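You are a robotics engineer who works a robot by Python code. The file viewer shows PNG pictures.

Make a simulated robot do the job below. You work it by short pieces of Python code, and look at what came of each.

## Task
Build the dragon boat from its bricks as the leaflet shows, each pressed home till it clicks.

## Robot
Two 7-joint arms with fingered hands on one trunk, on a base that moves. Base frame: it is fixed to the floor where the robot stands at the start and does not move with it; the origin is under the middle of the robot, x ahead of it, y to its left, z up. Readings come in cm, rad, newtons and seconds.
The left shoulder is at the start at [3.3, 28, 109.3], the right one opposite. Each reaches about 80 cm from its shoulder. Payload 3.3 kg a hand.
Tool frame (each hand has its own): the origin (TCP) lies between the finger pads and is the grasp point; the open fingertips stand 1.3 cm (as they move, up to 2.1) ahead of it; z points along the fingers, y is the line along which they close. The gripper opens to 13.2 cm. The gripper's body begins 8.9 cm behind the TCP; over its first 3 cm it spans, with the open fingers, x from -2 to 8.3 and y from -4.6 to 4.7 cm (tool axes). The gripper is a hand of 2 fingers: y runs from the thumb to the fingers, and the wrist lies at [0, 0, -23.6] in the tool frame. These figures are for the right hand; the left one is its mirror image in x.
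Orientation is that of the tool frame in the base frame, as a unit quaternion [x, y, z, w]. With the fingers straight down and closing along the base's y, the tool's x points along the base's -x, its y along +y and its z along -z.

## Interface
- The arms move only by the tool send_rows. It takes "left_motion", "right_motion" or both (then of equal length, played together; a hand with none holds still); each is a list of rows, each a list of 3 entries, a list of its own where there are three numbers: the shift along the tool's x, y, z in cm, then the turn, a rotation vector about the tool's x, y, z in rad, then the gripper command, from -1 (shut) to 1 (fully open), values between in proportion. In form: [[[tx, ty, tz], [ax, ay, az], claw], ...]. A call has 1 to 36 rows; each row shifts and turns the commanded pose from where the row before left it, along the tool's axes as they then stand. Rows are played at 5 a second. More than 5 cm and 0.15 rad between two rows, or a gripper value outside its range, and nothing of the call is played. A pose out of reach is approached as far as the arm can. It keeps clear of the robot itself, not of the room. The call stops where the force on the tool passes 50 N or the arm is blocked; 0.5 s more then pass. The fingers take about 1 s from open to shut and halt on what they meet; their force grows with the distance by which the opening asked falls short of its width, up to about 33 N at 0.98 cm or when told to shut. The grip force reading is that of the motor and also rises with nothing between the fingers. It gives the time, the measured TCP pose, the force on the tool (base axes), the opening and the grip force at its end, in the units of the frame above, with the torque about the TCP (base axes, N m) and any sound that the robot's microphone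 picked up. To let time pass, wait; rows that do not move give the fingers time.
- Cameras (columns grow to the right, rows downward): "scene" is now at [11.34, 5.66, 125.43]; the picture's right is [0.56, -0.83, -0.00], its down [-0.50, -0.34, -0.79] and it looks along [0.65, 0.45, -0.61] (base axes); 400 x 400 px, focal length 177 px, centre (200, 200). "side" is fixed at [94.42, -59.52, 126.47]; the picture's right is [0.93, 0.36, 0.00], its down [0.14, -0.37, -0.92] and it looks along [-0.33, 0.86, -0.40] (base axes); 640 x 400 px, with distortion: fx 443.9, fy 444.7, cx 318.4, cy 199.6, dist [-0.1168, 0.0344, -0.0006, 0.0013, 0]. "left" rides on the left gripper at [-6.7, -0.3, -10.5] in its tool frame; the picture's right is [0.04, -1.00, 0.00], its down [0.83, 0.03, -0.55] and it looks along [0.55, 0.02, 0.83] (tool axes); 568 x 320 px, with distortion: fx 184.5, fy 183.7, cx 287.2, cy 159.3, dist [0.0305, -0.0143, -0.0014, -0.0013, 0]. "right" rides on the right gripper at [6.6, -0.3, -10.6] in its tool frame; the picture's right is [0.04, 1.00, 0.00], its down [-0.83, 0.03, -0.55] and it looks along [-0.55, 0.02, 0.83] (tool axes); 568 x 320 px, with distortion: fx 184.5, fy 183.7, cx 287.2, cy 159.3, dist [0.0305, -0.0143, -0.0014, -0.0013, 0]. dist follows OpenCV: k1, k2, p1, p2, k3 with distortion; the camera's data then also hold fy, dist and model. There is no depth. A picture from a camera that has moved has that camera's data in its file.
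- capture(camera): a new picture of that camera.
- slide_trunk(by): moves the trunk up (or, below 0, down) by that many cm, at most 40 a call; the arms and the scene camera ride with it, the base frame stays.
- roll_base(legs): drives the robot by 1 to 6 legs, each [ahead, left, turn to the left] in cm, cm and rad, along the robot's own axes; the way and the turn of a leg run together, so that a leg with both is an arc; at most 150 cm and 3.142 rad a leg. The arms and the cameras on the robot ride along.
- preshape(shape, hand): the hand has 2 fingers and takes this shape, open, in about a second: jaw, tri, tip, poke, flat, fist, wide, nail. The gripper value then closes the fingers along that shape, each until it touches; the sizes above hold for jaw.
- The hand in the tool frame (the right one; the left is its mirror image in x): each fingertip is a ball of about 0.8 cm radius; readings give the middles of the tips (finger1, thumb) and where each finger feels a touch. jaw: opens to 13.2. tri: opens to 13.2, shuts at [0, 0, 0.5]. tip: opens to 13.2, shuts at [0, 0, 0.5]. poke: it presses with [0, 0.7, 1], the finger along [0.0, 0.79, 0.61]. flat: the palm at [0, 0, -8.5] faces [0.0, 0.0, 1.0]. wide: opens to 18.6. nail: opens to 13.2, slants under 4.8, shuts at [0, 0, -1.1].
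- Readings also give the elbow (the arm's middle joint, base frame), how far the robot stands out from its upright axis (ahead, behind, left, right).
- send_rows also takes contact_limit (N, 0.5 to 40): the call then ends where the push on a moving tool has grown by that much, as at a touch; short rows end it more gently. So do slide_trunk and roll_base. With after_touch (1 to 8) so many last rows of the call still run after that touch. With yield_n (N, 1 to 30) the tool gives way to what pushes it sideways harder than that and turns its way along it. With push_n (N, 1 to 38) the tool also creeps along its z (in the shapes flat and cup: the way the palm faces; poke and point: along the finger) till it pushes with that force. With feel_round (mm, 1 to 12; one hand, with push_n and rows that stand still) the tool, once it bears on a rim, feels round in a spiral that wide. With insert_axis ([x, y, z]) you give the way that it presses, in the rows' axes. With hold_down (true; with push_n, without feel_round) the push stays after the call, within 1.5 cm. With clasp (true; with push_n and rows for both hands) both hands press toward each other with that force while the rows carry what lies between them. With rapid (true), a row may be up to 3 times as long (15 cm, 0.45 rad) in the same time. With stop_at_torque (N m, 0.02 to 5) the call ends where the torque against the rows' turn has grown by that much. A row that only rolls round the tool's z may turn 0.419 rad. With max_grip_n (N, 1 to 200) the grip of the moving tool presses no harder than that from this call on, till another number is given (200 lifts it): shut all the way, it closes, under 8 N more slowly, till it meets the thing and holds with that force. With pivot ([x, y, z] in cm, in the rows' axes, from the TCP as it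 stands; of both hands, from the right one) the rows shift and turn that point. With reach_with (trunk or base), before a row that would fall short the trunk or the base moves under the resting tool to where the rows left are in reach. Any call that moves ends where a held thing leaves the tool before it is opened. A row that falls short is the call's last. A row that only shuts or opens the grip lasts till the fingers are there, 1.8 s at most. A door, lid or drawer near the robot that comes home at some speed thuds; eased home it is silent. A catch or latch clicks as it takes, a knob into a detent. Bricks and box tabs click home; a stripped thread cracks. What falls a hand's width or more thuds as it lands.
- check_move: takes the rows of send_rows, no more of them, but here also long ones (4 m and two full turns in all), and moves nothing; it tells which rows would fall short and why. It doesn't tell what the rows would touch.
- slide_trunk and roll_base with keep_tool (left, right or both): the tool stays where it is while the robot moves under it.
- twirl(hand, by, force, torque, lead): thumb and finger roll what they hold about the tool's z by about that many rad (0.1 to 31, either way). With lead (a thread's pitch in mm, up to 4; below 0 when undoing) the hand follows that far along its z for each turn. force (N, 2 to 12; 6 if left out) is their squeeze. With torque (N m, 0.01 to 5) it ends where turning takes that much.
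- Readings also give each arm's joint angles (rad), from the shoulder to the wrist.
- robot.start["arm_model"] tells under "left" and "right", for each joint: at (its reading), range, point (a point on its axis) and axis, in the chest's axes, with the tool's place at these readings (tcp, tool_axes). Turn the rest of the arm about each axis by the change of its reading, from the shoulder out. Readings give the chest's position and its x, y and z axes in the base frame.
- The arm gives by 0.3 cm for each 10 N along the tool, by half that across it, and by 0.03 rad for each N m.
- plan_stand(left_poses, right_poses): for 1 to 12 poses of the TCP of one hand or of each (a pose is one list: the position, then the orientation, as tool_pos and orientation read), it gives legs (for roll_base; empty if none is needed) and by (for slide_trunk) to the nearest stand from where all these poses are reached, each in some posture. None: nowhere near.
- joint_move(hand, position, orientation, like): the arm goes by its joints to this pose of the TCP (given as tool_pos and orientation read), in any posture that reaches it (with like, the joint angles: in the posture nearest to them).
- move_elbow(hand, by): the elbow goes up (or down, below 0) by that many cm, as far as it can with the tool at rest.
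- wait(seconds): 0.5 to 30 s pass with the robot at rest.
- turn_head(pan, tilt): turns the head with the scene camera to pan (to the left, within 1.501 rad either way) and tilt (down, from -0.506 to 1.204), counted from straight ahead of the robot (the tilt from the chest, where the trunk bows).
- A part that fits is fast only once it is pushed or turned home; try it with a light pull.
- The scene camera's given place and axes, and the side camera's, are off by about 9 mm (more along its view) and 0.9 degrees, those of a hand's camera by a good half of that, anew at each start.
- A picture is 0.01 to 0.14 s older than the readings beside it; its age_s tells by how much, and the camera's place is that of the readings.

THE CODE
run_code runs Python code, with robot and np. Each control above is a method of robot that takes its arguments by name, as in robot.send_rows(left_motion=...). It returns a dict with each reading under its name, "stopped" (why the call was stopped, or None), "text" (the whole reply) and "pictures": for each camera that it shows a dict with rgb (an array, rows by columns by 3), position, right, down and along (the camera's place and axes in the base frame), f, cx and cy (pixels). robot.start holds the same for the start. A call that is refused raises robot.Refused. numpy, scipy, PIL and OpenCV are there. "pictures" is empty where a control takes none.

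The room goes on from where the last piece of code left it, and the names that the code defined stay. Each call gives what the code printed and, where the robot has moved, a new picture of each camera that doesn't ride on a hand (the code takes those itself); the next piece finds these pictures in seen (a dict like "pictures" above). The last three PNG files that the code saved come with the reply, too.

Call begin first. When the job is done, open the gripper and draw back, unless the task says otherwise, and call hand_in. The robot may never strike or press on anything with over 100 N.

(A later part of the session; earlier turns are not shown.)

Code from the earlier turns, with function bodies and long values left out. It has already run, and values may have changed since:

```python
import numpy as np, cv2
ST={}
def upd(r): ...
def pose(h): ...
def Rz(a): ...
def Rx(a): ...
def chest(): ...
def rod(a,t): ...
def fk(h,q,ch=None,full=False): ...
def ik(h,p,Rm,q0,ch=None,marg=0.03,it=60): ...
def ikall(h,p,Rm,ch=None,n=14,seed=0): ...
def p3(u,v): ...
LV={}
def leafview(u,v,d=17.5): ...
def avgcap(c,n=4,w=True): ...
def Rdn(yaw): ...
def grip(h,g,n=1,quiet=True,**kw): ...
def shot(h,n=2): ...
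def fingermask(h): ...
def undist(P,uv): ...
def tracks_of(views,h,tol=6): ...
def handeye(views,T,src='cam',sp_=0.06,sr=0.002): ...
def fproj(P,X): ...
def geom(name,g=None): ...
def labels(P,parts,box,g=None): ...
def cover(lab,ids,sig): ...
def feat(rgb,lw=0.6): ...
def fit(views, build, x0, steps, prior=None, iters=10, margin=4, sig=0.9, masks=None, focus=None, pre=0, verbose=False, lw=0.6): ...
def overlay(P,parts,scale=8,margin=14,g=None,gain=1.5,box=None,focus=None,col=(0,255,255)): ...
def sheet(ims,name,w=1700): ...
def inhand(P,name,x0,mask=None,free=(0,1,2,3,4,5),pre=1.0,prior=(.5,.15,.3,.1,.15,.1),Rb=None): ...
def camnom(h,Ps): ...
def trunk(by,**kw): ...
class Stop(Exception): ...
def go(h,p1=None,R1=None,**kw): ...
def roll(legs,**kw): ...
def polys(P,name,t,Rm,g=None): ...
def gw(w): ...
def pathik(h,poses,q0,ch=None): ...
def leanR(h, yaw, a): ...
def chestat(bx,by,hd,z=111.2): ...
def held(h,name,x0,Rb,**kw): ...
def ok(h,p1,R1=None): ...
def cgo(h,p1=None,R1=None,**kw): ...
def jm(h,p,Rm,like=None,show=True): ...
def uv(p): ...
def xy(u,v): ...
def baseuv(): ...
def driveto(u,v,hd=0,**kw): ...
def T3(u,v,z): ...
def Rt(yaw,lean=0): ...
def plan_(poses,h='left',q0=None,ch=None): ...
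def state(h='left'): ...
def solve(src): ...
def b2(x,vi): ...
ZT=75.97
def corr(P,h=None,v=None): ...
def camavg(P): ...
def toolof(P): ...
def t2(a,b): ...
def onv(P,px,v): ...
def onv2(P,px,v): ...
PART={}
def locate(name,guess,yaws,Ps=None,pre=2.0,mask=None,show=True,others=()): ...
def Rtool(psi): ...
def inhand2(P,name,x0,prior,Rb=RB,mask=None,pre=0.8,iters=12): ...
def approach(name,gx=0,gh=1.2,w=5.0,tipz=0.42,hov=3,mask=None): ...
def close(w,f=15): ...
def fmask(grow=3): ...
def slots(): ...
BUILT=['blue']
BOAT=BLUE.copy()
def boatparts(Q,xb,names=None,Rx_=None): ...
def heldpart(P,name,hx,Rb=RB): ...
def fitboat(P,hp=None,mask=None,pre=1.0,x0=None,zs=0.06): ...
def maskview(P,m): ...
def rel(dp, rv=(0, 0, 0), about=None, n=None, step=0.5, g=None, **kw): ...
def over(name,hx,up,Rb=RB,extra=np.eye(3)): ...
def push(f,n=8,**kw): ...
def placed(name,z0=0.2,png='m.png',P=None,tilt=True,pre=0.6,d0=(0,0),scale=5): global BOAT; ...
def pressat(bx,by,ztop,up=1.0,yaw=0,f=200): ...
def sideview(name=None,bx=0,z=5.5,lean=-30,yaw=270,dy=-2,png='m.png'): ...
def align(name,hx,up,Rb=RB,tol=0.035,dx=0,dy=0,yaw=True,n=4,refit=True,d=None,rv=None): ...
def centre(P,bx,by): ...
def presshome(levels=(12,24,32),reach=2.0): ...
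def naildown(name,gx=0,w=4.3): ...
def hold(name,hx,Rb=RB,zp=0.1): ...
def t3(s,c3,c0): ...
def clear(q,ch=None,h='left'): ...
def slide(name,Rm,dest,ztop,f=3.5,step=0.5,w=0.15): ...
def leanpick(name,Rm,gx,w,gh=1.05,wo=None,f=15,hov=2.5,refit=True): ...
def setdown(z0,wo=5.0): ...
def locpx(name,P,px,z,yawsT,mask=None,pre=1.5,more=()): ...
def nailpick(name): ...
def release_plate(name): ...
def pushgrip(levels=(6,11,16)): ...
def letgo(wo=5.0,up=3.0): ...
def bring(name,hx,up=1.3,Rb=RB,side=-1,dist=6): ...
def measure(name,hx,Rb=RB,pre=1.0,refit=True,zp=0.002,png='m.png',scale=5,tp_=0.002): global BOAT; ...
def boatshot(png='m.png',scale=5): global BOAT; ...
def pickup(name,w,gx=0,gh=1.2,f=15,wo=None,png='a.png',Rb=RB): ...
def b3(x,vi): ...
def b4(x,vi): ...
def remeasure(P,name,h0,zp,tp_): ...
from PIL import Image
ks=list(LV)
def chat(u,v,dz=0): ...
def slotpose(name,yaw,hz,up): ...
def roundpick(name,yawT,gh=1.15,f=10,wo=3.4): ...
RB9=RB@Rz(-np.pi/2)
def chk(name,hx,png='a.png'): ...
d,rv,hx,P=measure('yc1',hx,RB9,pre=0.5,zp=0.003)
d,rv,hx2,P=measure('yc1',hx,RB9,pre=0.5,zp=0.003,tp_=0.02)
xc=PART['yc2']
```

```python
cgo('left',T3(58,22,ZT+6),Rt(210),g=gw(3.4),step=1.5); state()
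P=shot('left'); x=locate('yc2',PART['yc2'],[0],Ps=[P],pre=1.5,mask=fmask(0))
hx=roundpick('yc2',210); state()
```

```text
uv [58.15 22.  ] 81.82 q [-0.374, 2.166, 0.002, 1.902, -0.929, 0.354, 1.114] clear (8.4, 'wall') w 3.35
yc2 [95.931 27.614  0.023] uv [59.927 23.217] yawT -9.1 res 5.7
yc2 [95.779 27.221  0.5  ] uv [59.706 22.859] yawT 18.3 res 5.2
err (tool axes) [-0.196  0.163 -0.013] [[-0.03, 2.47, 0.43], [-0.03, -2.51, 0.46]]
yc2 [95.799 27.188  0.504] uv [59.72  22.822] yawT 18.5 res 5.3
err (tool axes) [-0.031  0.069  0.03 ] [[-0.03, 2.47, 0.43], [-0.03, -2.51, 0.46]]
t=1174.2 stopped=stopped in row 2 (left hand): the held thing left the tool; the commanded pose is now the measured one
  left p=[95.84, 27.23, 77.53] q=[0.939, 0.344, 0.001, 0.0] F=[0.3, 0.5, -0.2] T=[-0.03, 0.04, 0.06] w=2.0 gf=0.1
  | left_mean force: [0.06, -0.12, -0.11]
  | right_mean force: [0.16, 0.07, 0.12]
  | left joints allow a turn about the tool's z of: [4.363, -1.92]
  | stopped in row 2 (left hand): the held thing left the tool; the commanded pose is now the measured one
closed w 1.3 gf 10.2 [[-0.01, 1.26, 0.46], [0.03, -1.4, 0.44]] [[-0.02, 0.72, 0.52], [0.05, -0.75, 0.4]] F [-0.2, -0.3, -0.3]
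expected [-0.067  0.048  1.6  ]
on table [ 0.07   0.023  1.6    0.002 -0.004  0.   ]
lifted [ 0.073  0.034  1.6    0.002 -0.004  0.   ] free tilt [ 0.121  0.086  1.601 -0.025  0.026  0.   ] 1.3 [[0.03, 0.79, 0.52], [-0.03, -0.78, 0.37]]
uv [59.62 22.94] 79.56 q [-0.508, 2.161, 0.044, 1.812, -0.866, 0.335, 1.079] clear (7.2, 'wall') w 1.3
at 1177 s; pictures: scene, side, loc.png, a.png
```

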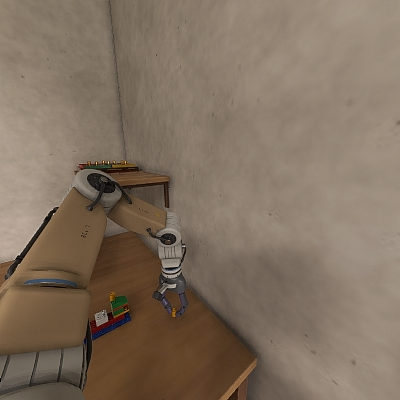

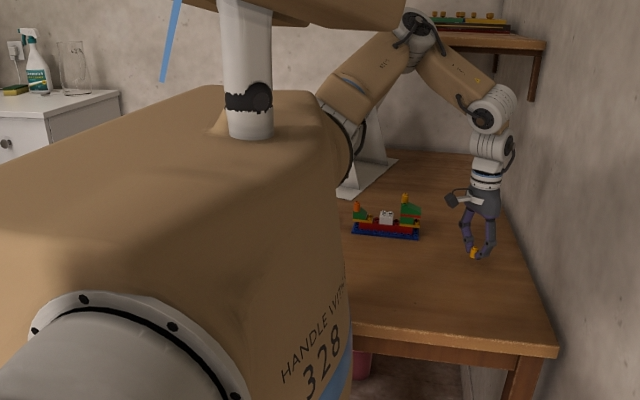

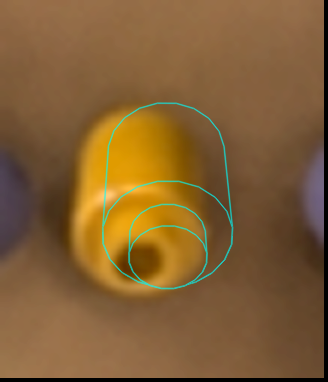

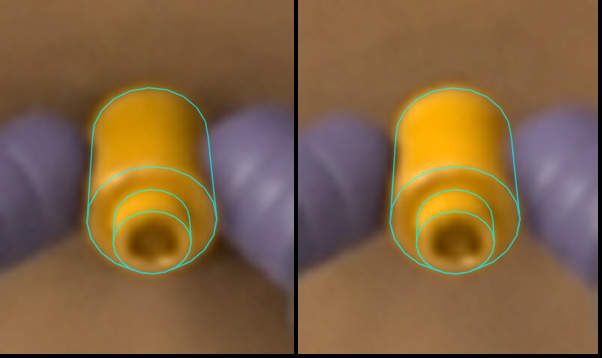

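```python
cgo('left',T3(57,23,ZT+7),Rt(230),step=1.0); cgo('left',T3(52,26,ZT+10.7),Rt(255),step=1.0)
p,Rm=over('yc2',hx*[1,1,1,0,0,0],1.0,RB9); ey=Rz(BOAT[3])[:,1]
cgo('left',p-5*ey+[0,0,0.2],Rm,step=1.0); h1=chk('yc2',hx)
cgo('left',p-0.8*ey,Rm,step=0.5,contact_limit=2); state()
d,rv,hx,P=measure('yc2',h1,RB9,pre=1.0,zp=0.003); print(ST['left_width'],ST['left_touch'],ST['left_fingertips'])
```

```text
in hand [ 0.094  0.007  1.601  0.002 -0.003  0.   ] 1.3
uv [44.44 33.6 ] 86.33 q [0.508, 2.15, -0.808, 1.82, -1.148, 0.429, 1.552] clear (7.0, 'shelf') w 1.29
yc2 offset from slot [ 0.141 -0.642  1.109] rot [-0.002 -0.003  0.005] | boat [74.487 35.835 76.05   0.163] | in hand [ 0.098  0.126  1.601  0.004 -0.003  0.   ] [4.4]
1.29 [[0.01, 0.92, 0.56], [-0.04, -0.72, 0.4]] [[0.0, 1.35, 0.45], [-0.07, -1.29, 0.25]]
at 1186 s; pictures: scene, side, a.png, m.png
```

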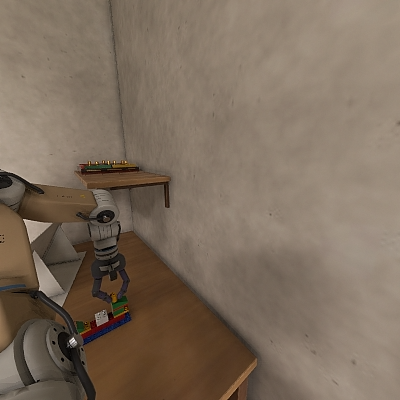

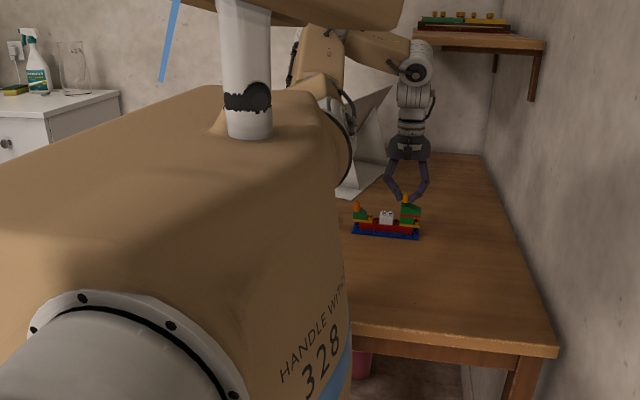

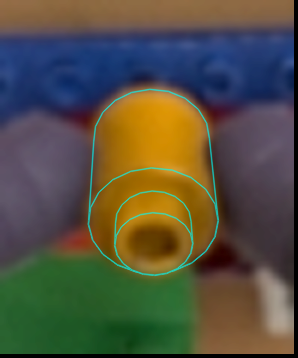

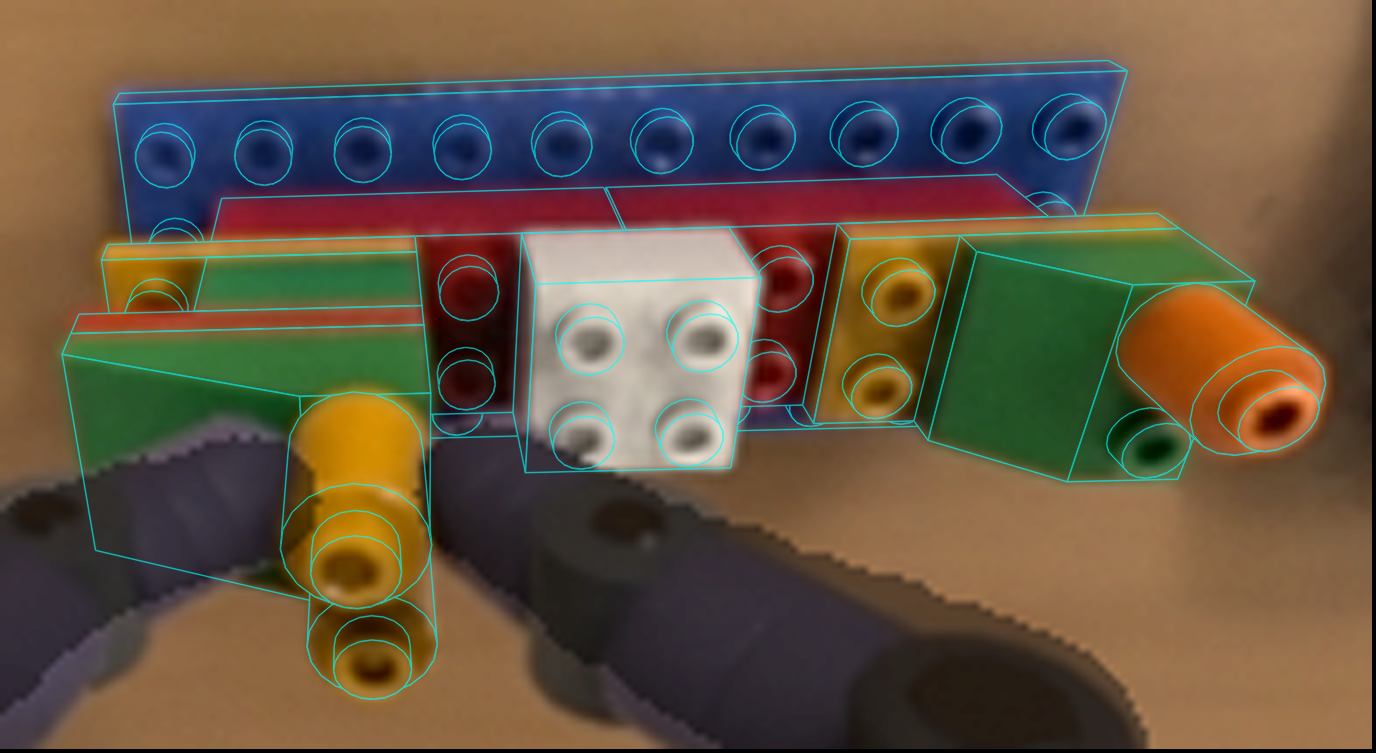

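```python
hx=align('yc2',hx,0.68,Rb=RB9,yaw=False,n=1,d=d,rv=rv,dy=-0.2)
hx=align('yc2',hx,0.68,Rb=RB9,yaw=False,n=5,dy=-0.03)
d,rv,hx,P=measure('yc2',hx,RB9,pre=0.5,zp=0.003)
if np.abs(d[:2]-[0,-0.02]).max()<0.06:
    z0=pose('left')[0][2]
    r=rel([0,0,-0.75],step=0.05,contact_limit=2); print('went down',z0-pose('left')[0][2])
    d,rv,hx2,P=measure('yc2',hx,RB9,pre=0.5,zp=0.003)
```

```text
yc2 offset from slot [ 0.034 -0.266  0.689] rot [-0.001 -0.002  0.004] | boat [74.531 35.895 76.009  0.164] | in hand [ 0.092  0.093  1.601  0.006 -0.003  0.   ] [4.3]
yc2 offset from slot [-0.061 -0.048  0.709] rot [-0.     0.001  0.005] | boat [74.574 35.794 76.093  0.163] | in hand [ 0.085  0.09   1.601  0.007 -0.003  0.   ] [4.4]
yc2 offset from slot [ 0.039 -0.014  0.694] rot [-0.003  0.003  0.005] | boat [74.656 35.753 76.106  0.163] | in hand [ 0.093  0.092  1.601  0.009 -0.003  0.   ] [4.6]
yc2 offset from slot [-0.08  -0.148  0.669] rot [0.001 0.003 0.006] | boat [74.528 35.886 76.112  0.16 ] | in hand [ 0.066  0.03   1.601  0.009 -0.002  0.   ] [4.4]
yc2 offset from slot [ 0.069 -0.049  0.648] rot [-0.002  0.004  0.005] | boat [74.548 35.877 75.987  0.162] | in hand [ 0.071  0.029  1.602  0.009 -0.002  0.   ] [4.5]
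yc2 offset from slot [-0.071  0.015  0.644] rot [-0.002  0.002  0.005] | boat [74.539 35.774 76.019  0.162] | in hand [ 0.067  0.028  1.602  0.009 -0.001  0.   ] [4.4]
at 1194 s; pictures: scene, side, m.png
```

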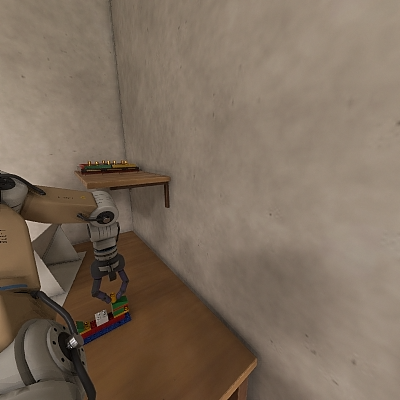

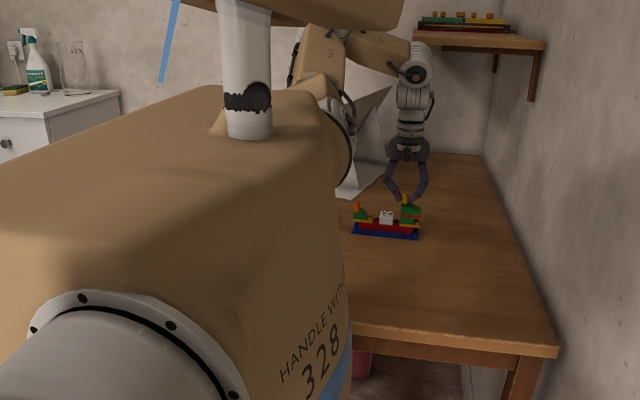

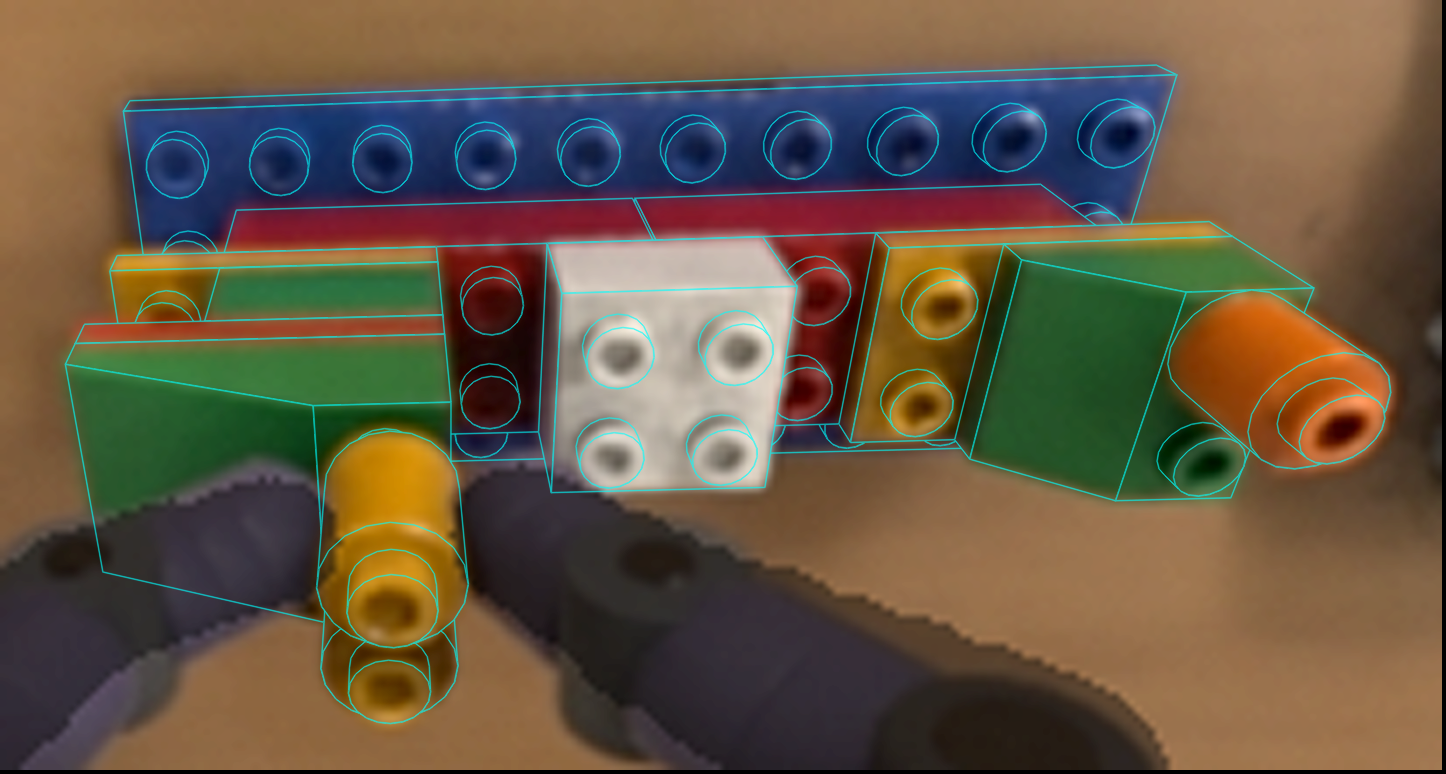

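```python
z0=pose('left')[0][2]
r=rel([0.02,-0.01,-0.75],step=0.05,contact_limit=2); print('went down',z0-pose('left')[0][2])
d,rv,hx2,P=measure('yc2',hx,RB9,pre=0.5,zp=0.003)
```

```text
t=1196.5 stopped=stopped in row 11 (left hand): the force on the tool changed by as much as was asked; the commanded pose now lies on the row's line, as far along as the tool got
  left p=[78.61, 35.72, 85.69] q=[0.646, 0.764, 0.003, 0.002] F=[0.3, 1.4, 0.3] T=[-0.01, -0.03, 0.02] w=1.21 gf=10.0
  | left_touch: [[0.01, 0.79, 0.51], [-0.05, -0.76, 0.36]]
  | left joints allow a turn about the tool's z of: [4.887, -1.571]
  | stopped in row 11 (left hand): the force on the tool changed by as much as was asked; the commanded pose now lies on the row's line, as far along as the tool got
went down 0.21999999999999886
yc2 offset from slot [-0.067  0.043  0.269] rot [0.001 0.001 0.005] | boat [74.579 35.808 76.09   0.163] | in hand [ 0.097  0.037  1.602  0.008 -0.001  0.   ] [4.4]
at 1197 s; pictures: scene, side, m.png
```

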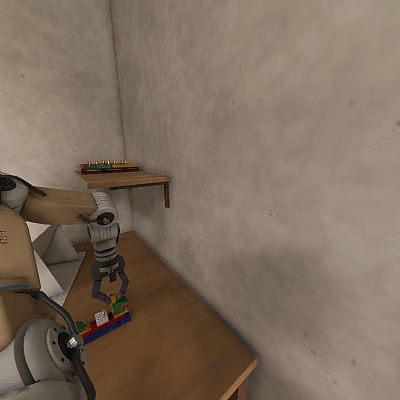

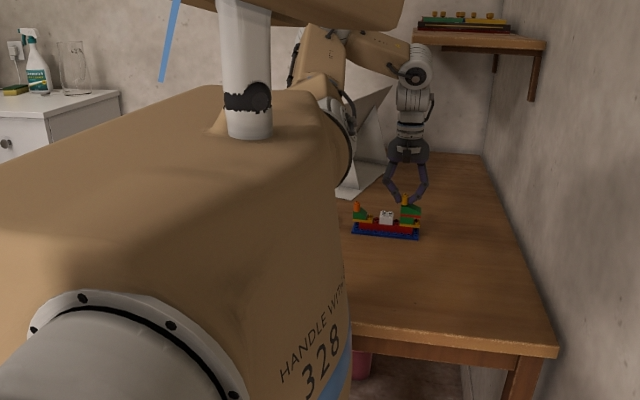

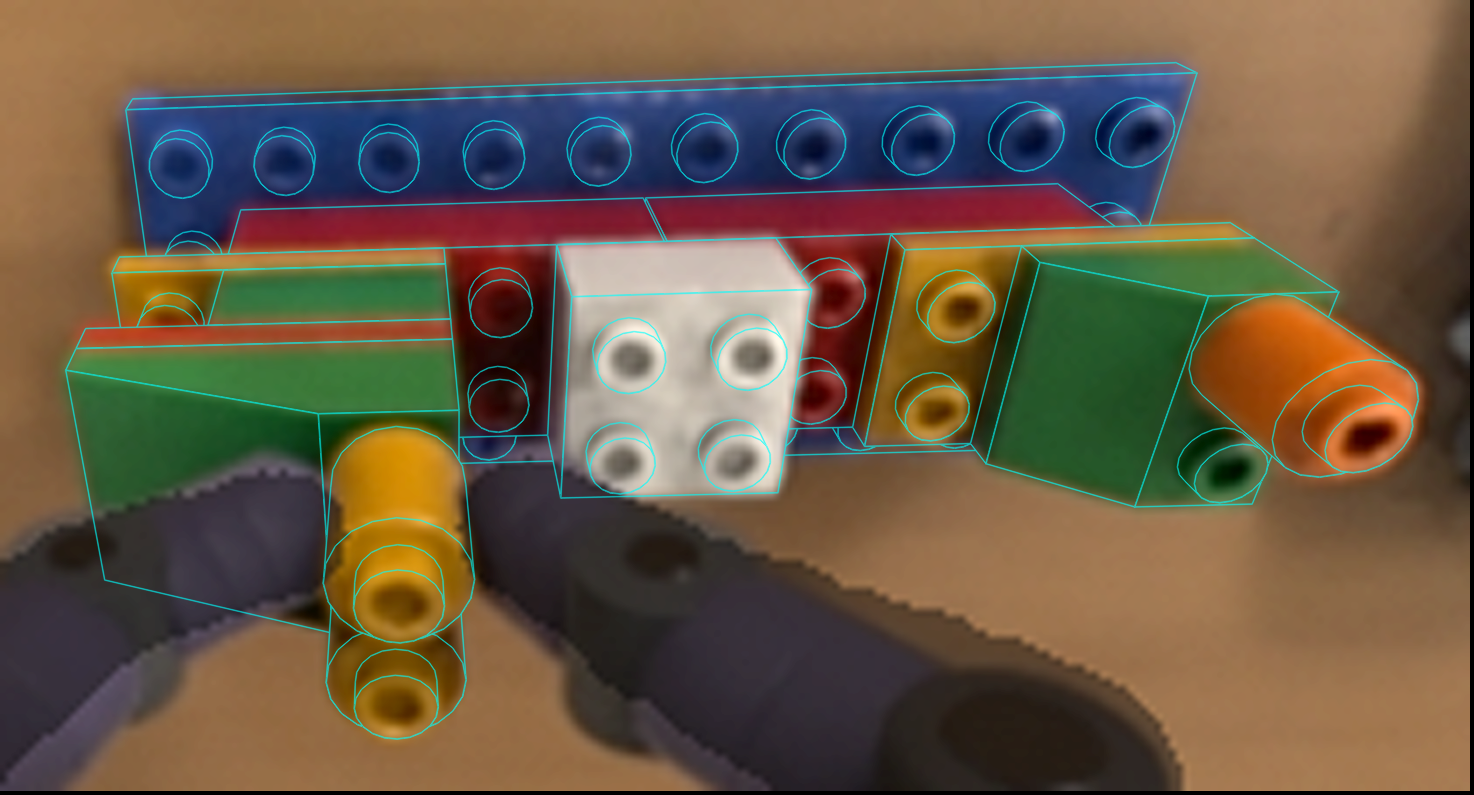

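```python
c=pushgrip((4,7))
d,rv,hx2,P=measure('yc2',hx,RB9,pre=0.5,zp=0.003,tp_=0.02)
```

```text
t=1198.8 stopped=None
  left p=[78.51, 35.6, 85.14] q=[0.644, 0.765, 0.003, 0.001] F=[-1.3, -0.2, 5.2] T=[0.01, -0.03, 0.0] w=1.33 gf=9.8
  | left_mean force: [-0.51, 0.09, 2.44]
  | left_touch: [[-0.05, 0.79, 0.5], [0.01, -0.67, 0.44]]
  | right_mean force: [0.18, 0.11, -0.06]
  | left joints allow a turn about the tool's z of: [4.887, -1.571]
  dz -0.54 [[0.01, 1.38, 0.55], [0.06, -1.39, 0.42]]
t=1200.5 stopped=None
  left p=[78.58, 35.78, 85.08] q=[0.645, 0.764, 0.003, 0.002] F=[-1.2, -0.2, 6.9] T=[0.0, 0.0, 0.01] w=1.34 gf=10.3
  | left_mean force: [-0.83, -0.03, 4.69]
  | left_touch: [[0.04, 0.82, 0.41], [-0.03, -0.67, 0.44]]
  | right_mean force: [0.07, -0.16, 0.27]
  | left joints allow a turn about the tool's z of: [4.887, -1.571]
  | heard: click
  dz -0.06 [[0.01, 1.38, 0.55], [0.06, -1.39, 0.42]]
CLICK
yc2 offset from slot [-0.011  0.17  -0.238] rot [ 0.002 -0.009  0.008] | boat [74.574 35.857 76.068  0.161] | in hand [ 0.161  0.045  1.602 -0.001  0.     0.   ] [4.7]
at 1201 s; pictures: scene, side, m.png
```

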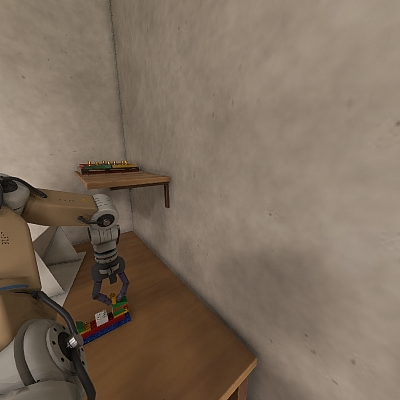

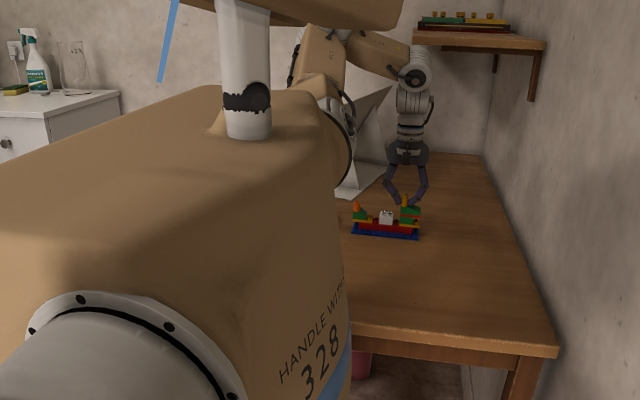

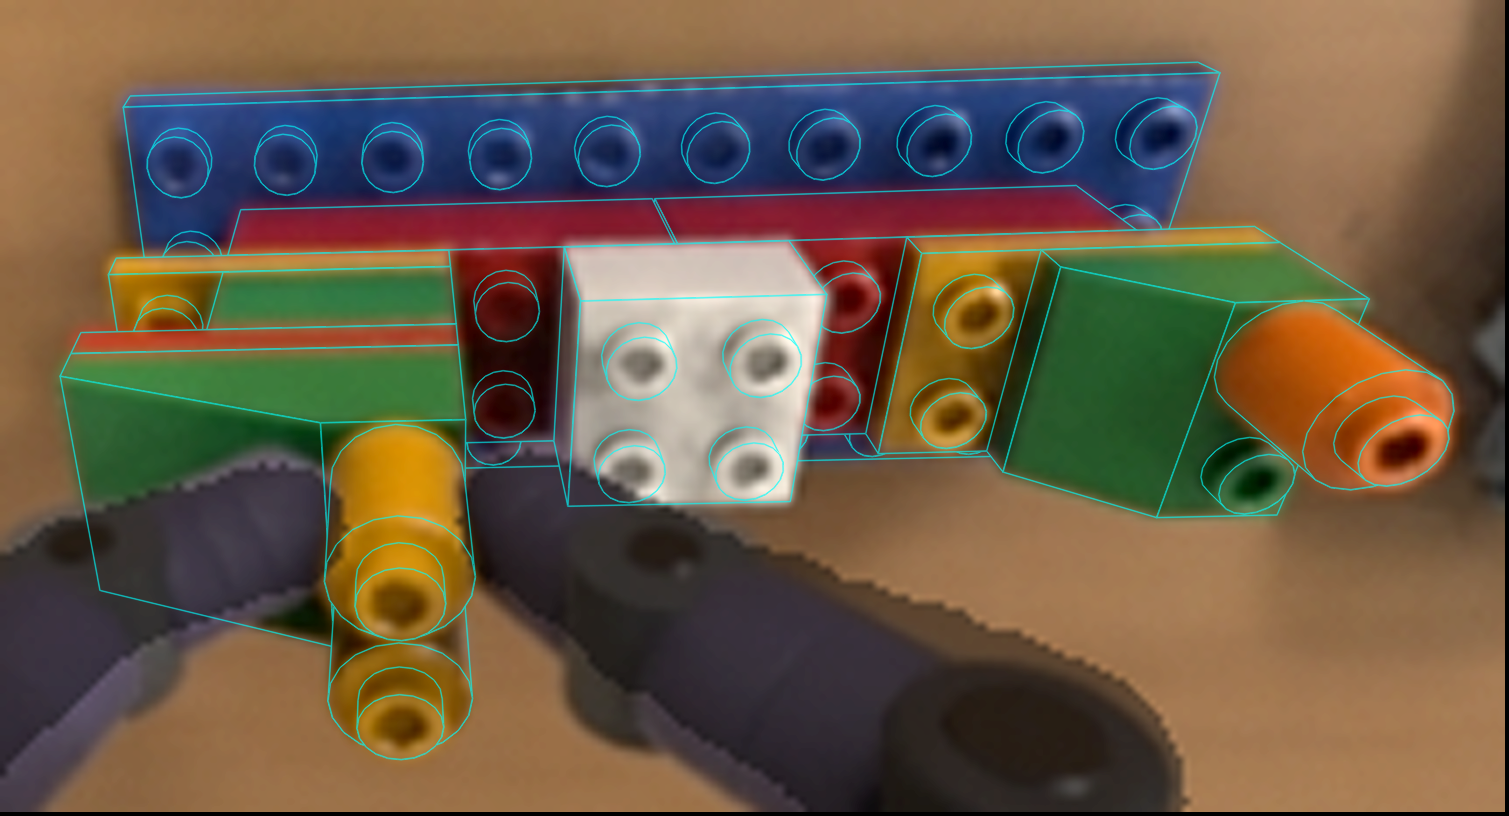

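```python
letgo(wo=3.8,up=1.5); BUILT.append('yc2'); rel([0,-4,1.5],step=0.8); state()
sideview(None,bx=0.5,z=12,lean=-42,dy=-1.5); Pside=boatshot(png='a.png',scale=6); state()
# from above
cgo('left',T3(42,30,ZT+14),Rt(265,-15),step=1.5)
cgo('left',T3(38,33,ZT+14),Rt(230,0),step=1.5); state()
plan_([(T3(39.5,35.2,ZT+13),Rt(180,-20))])
cgo('left',T3(39.5,35.2,ZT+13),Rt(180,-20),step=1.5); Ptail=boatshot(png='b.png',scale=6); state()
```

```text
F [-1.2, 0.8, 3.4]
uv [44.26 30.25] 87.84 q [0.562, 2.197, -0.756, 1.977, -1.187, 0.428, 1.672] clear (9.3, 'shelf') w 3.88
Traceback (most recent call last):
  File "code169", line 2, in <module>
    sideview(None,bx=0.5,z=12,lean=-42,dy=-1.5); Pside=boatshot(png='a.png',scale=6); state()
    ~~~~~~~~^^^^^^^^^^^^^^^^^^^^^^^^^^^^^^^^^^^
  File "code64", line 6, in sideview
    cgo('left',p,Rm,g=1,step=1.5)
    ~~~^^^^^^^^^^^^^^^^^^^^^^^^^^
  File "code33", line 9, in cgo
    ok(h,pose(h)[0] if p1 is None else p1,R1); return go(h,p1,R1,**kw)
    ~~^^^^^^^^^^^^^^^^^^^^^^^^^^^^^^^^^^^^^^^
  File "code33", line 7, in ok
    if 'every row is in reach' not in t: raise Stop(t)
                                         ^^^^^^^^^^^^^
Stop: left hand would fall short: row 6 (row 6: joint 4 at its end (1 is at the shoulder); short by 0.8 cm and 0.122 rad; the last pose is in reach with the trunk moved by 5.0 cm; with reach_with the robot looks for a place from which the rows are in reach)
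left fingertips at the last pose, as now bent (base frame): [[77.9, 35.2, 87.7], [72.6, 34.3, 87.8]]
at 1207 s; pictures: scene, side
```

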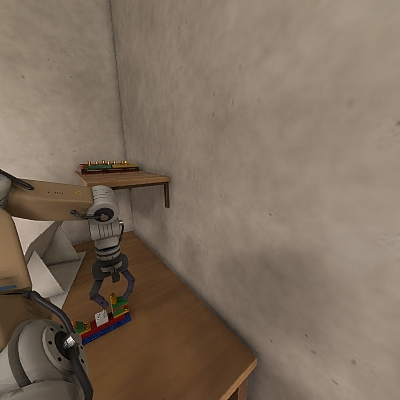

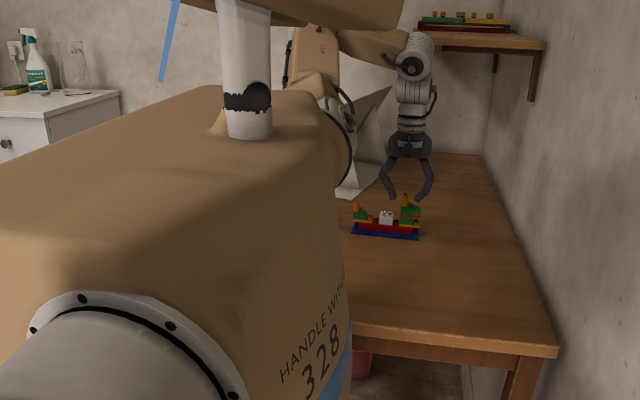

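```python
rel([0,-2,1.5],step=1)
driveto(20,-37); state()
cgo('left',T3(40,29,ZT+13),Rt(268,-25),g=1,step=1.5)
sideview(None,bx=0.5,z=12,lean=-45,dy=-1.0); Pside=boatshot(png='a.png',scale=6); state()
cgo('left',T3(40,30,ZT+14),Rt(265,-15),step=1.5)
cgo('left',T3(39,33,ZT+14),Rt(225,-10),step=1.5); state()
plan_([(T3(42,35.2,ZT+13.5),Rt(180,-25))])
cgo('left',T3(42,35.2,ZT+13.5),Rt(180,-25),step=1.5); Ptail=boatshot(png='b.png',scale=6); state()
```

```text
roll [67.43, -38.66, 0.183] None []
base uv (array([ 19.93 , -36.823]), np.float64(0.08512765089406452)) stands out [28.0, 30.8, 61.4, 77.5]
uv [37.28 20.43] 89.25 q [0.586, 2.234, -0.703, 2.066, -1.211, 0.454, 1.745] clear (13.1, 'shirt') w 3.88
boat [74.545 35.714 76.067  0.16 ] [5.1]
uv [40.78 34.  ] 88.08 q [0.079, 2.133, -0.524, 2.128, -1.223, -0.469, 2.08] clear (12.2, 'shirt') w 13.04
uv [38.93 32.94] 89.87 q [0.393, 2.253, -0.867, 1.646, -0.911, 0.496, 0.693] clear (10.8, 'shelf') w 13.04
[42.  35.2] 89.5 e 0.01 m 0.4 [ 0.59  2.16 -1.11  1.45 -0.62  0.7  -0.15] (10.0, 'shelf')
boat [74.518 35.724 76.148  0.155] [4.4]
uv [41.94 35.14] 89.55 q [0.562, 2.199, -1.154, 1.484, -0.522, 0.698, -0.094] clear (10.5, 'shelf') w 13.04
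at 1219 s; pictures: scene, side, a.png, b.png
```

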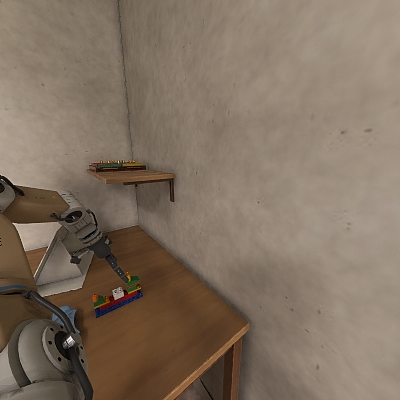

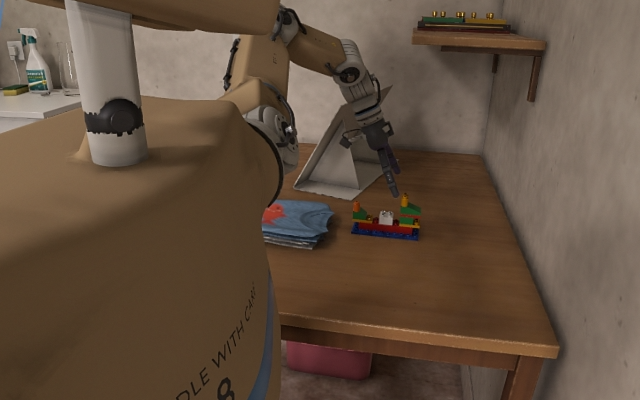

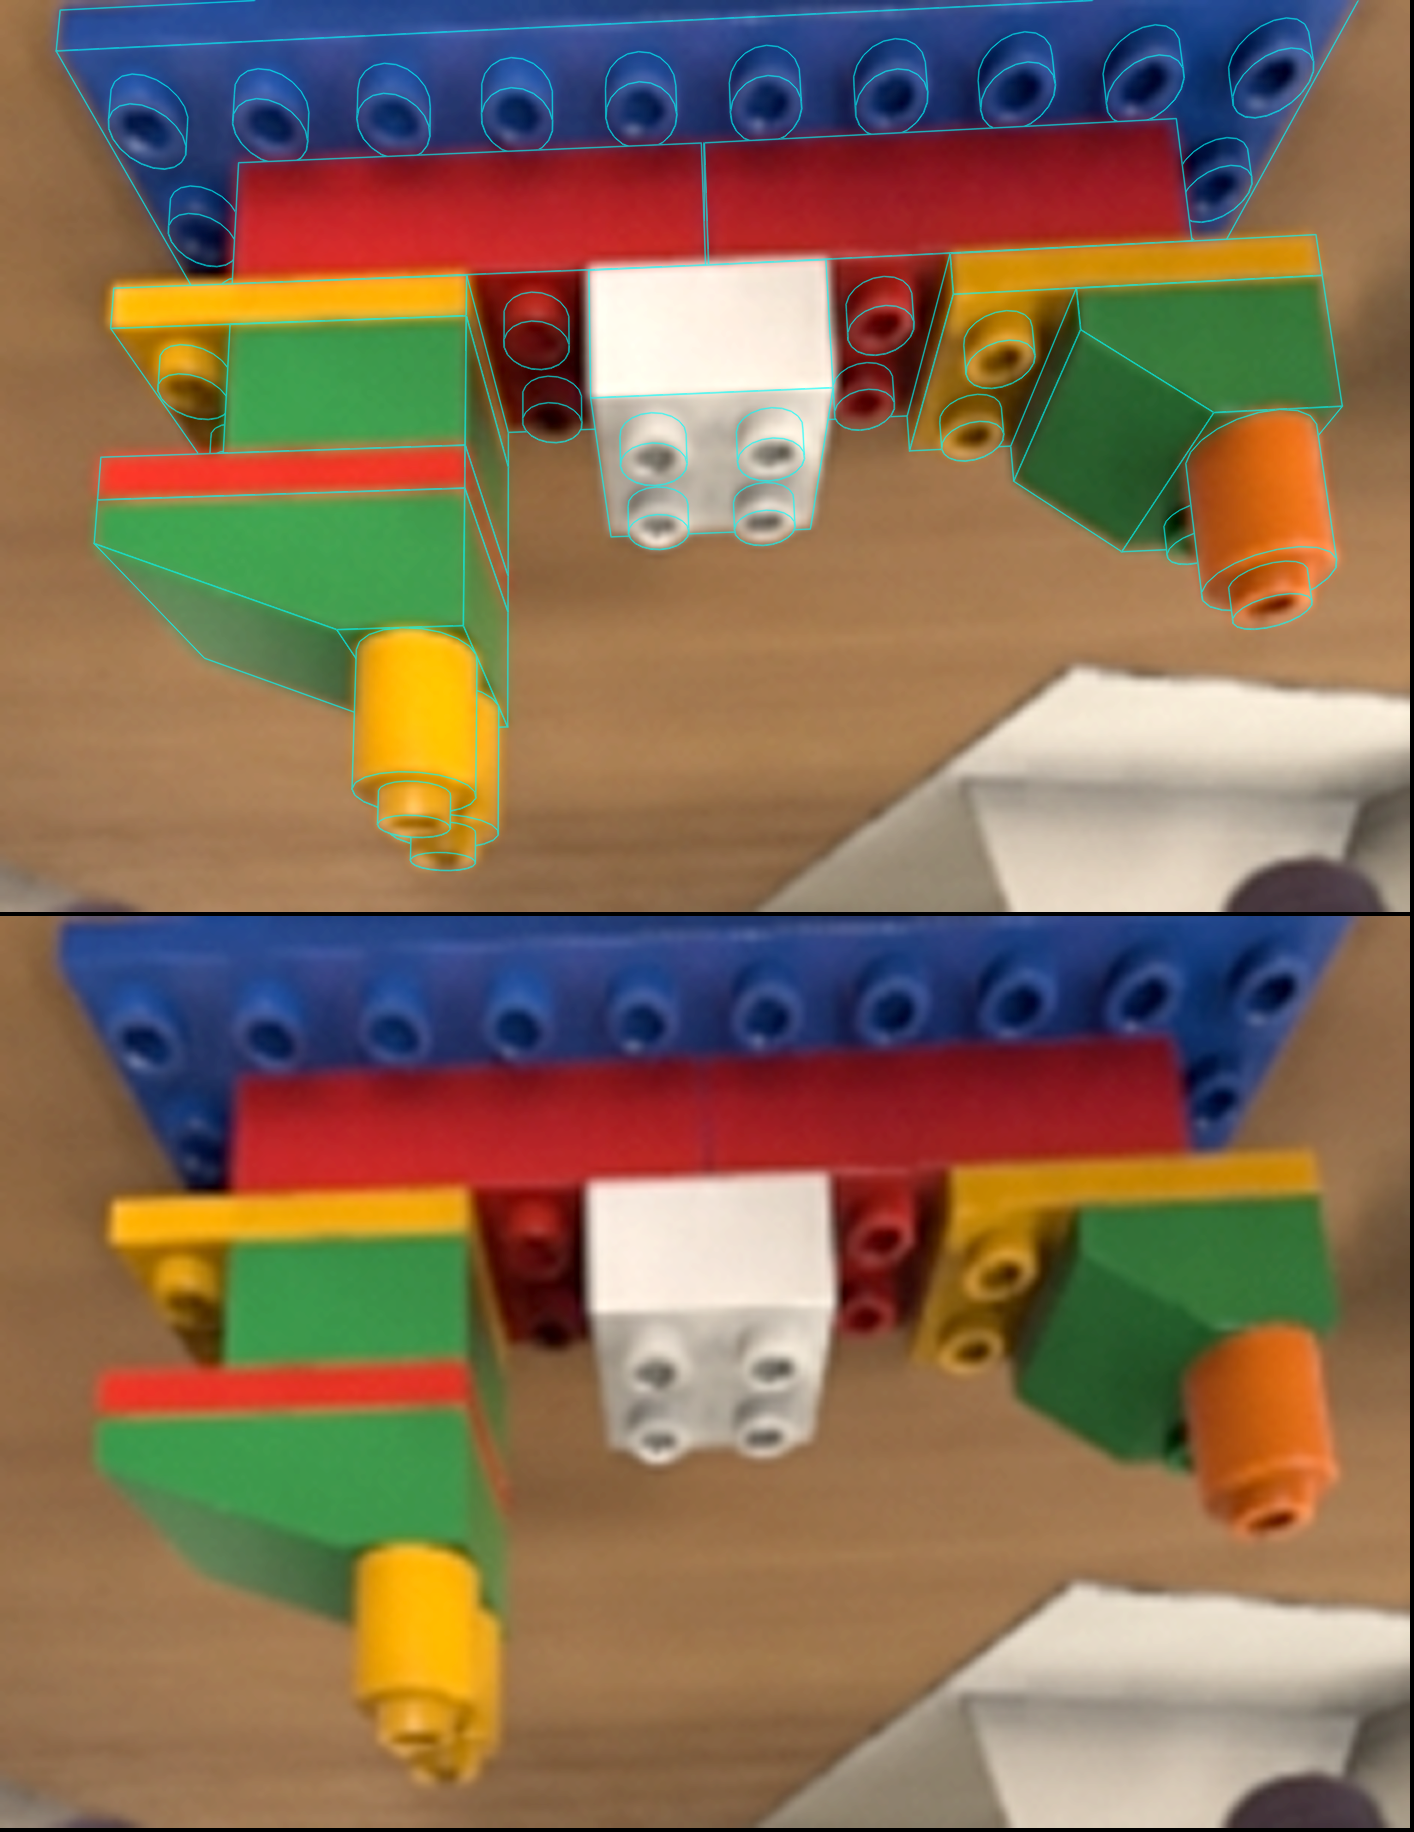

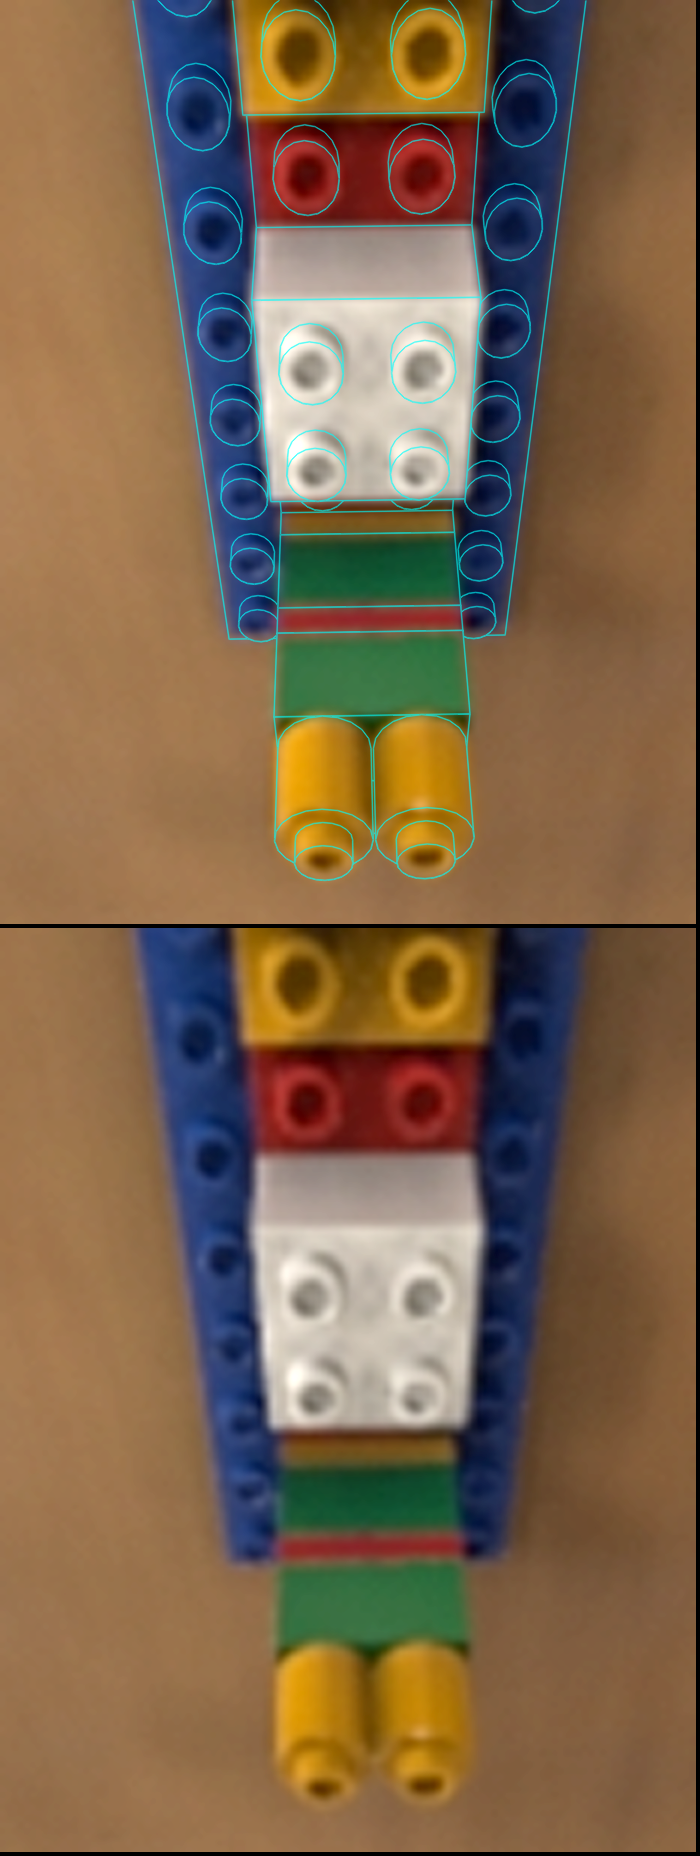

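```python
cgo('left',T3(40,33,ZT+15),Rt(225,-12),step=1.5)
cgo('left',T3(41,36,ZT+14.5),Rt(270,-5),step=1.5); state()
Ptop=shot('left')
cgo('left',T3(40,20,ZT+21),Rt(260,-10),g=1,step=2); state()
top=cv2.resize(np.ascontiguousarray(Ptop['rgb'][20:170,170:400][::-1,::-1]),None,fx=4,fy=4,interpolation=cv2.INTER_CUBIC)
lf=cv2.resize(np.ascontiguousarray(LV[ks[4]]['rgb'][150:260,180:410]),None,fx=4,fy=4,interpolation=cv2.INTER_CUBIC)
Image.fromarray(np.vstack([top,lf])).save('a.png')
S1=shot('side'); S_0=robot.start['pictures']['side']['rgb']
Image.fromarray(np.vstack([S_0,S1['rgb']])).save('b.png')
Image.fromarray(cv2.resize(np.ascontiguousarray(S1['rgb'][170:260,320:460]),None,fx=7,fy=7,interpolation=cv2.INTER_CUBIC)).save('c.png')
print(ST['left_width'],ST['right_width'],ST['left_ft_force'],ST['right_tool_pos'])
```

```text
uv [41.03 35.87] 90.69 q [-0.014, 2.133, -0.508, 1.223, -1.168, 0.637, 1.258] clear (5.5, 'shelf') w 13.04
uv [39.92 20.07] 97.17 q [0.461, 2.388, -0.387, 2.114, -1.272, 0.517, 1.717] clear (21.2, 'shirt') w 13.04
Traceback (most recent call last):
  File "code171", line 8, in <module>
    S1=shot('side'); S_0=robot.start['pictures']['side']['rgb']
  File "code18", line 4, in shot
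    P=avgcap(h,n,False); P['tp'],P['tR']=pose(h); P['hand']=h; return P
                                         ~~~~^^^
KeyError: 'side_tool_pos'
at 1226 s; pictures: scene, side, a.png
```

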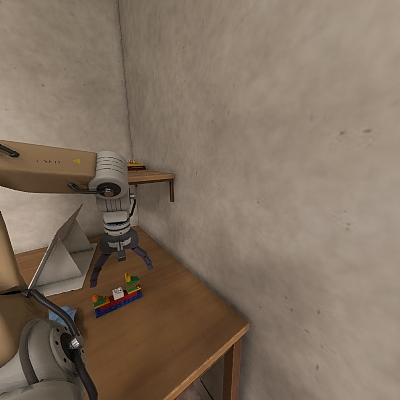

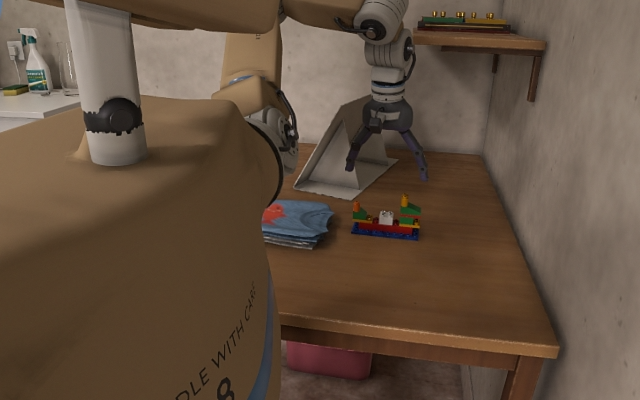

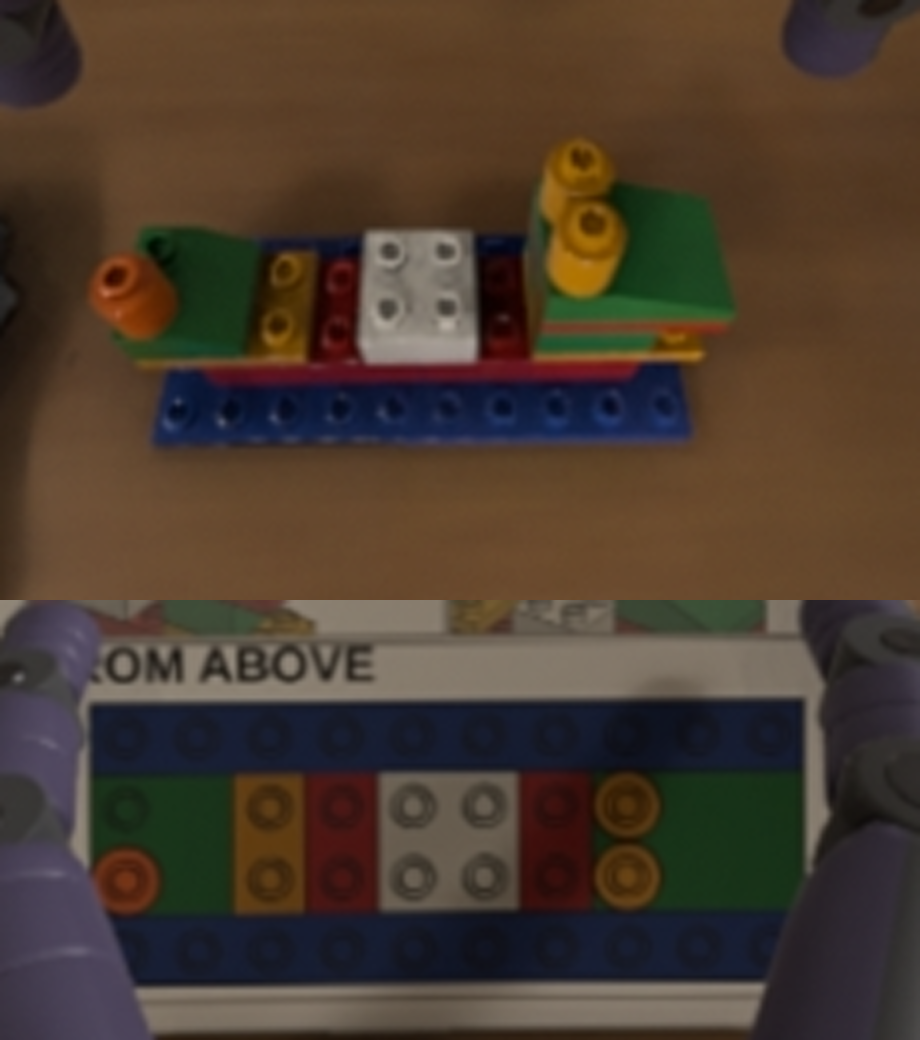

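```python
upd(robot.wait(seconds=2))
S1=robot.capture(camera='side')['pictures']['side']; S_0=robot.start['pictures']['side']['rgb']
Image.fromarray(cv2.resize(np.vstack([S_0,S1['rgb']]),None,fx=1.6,fy=1.6,interpolation=cv2.INTER_CUBIC)).save('b.png')
Image.fromarray(cv2.resize(np.ascontiguousarray(S1['rgb'][170:260,320:460]),None,fx=7,fy=7,interpolation=cv2.INTER_CUBIC)).save('c.png')
print(ST['left_width'],ST['right_width'],ST['left_ft_force'],ST['right_ft_force'],ST['right_tool_pos'])
```

```text
13.04 13.23 [-0.5, 0.2, -0.2] [-0.1, -0.6, -0.9] [92.25, -104.88, 101.55]
at 1228 s; pictures: scene, side, b.png, c.png
```

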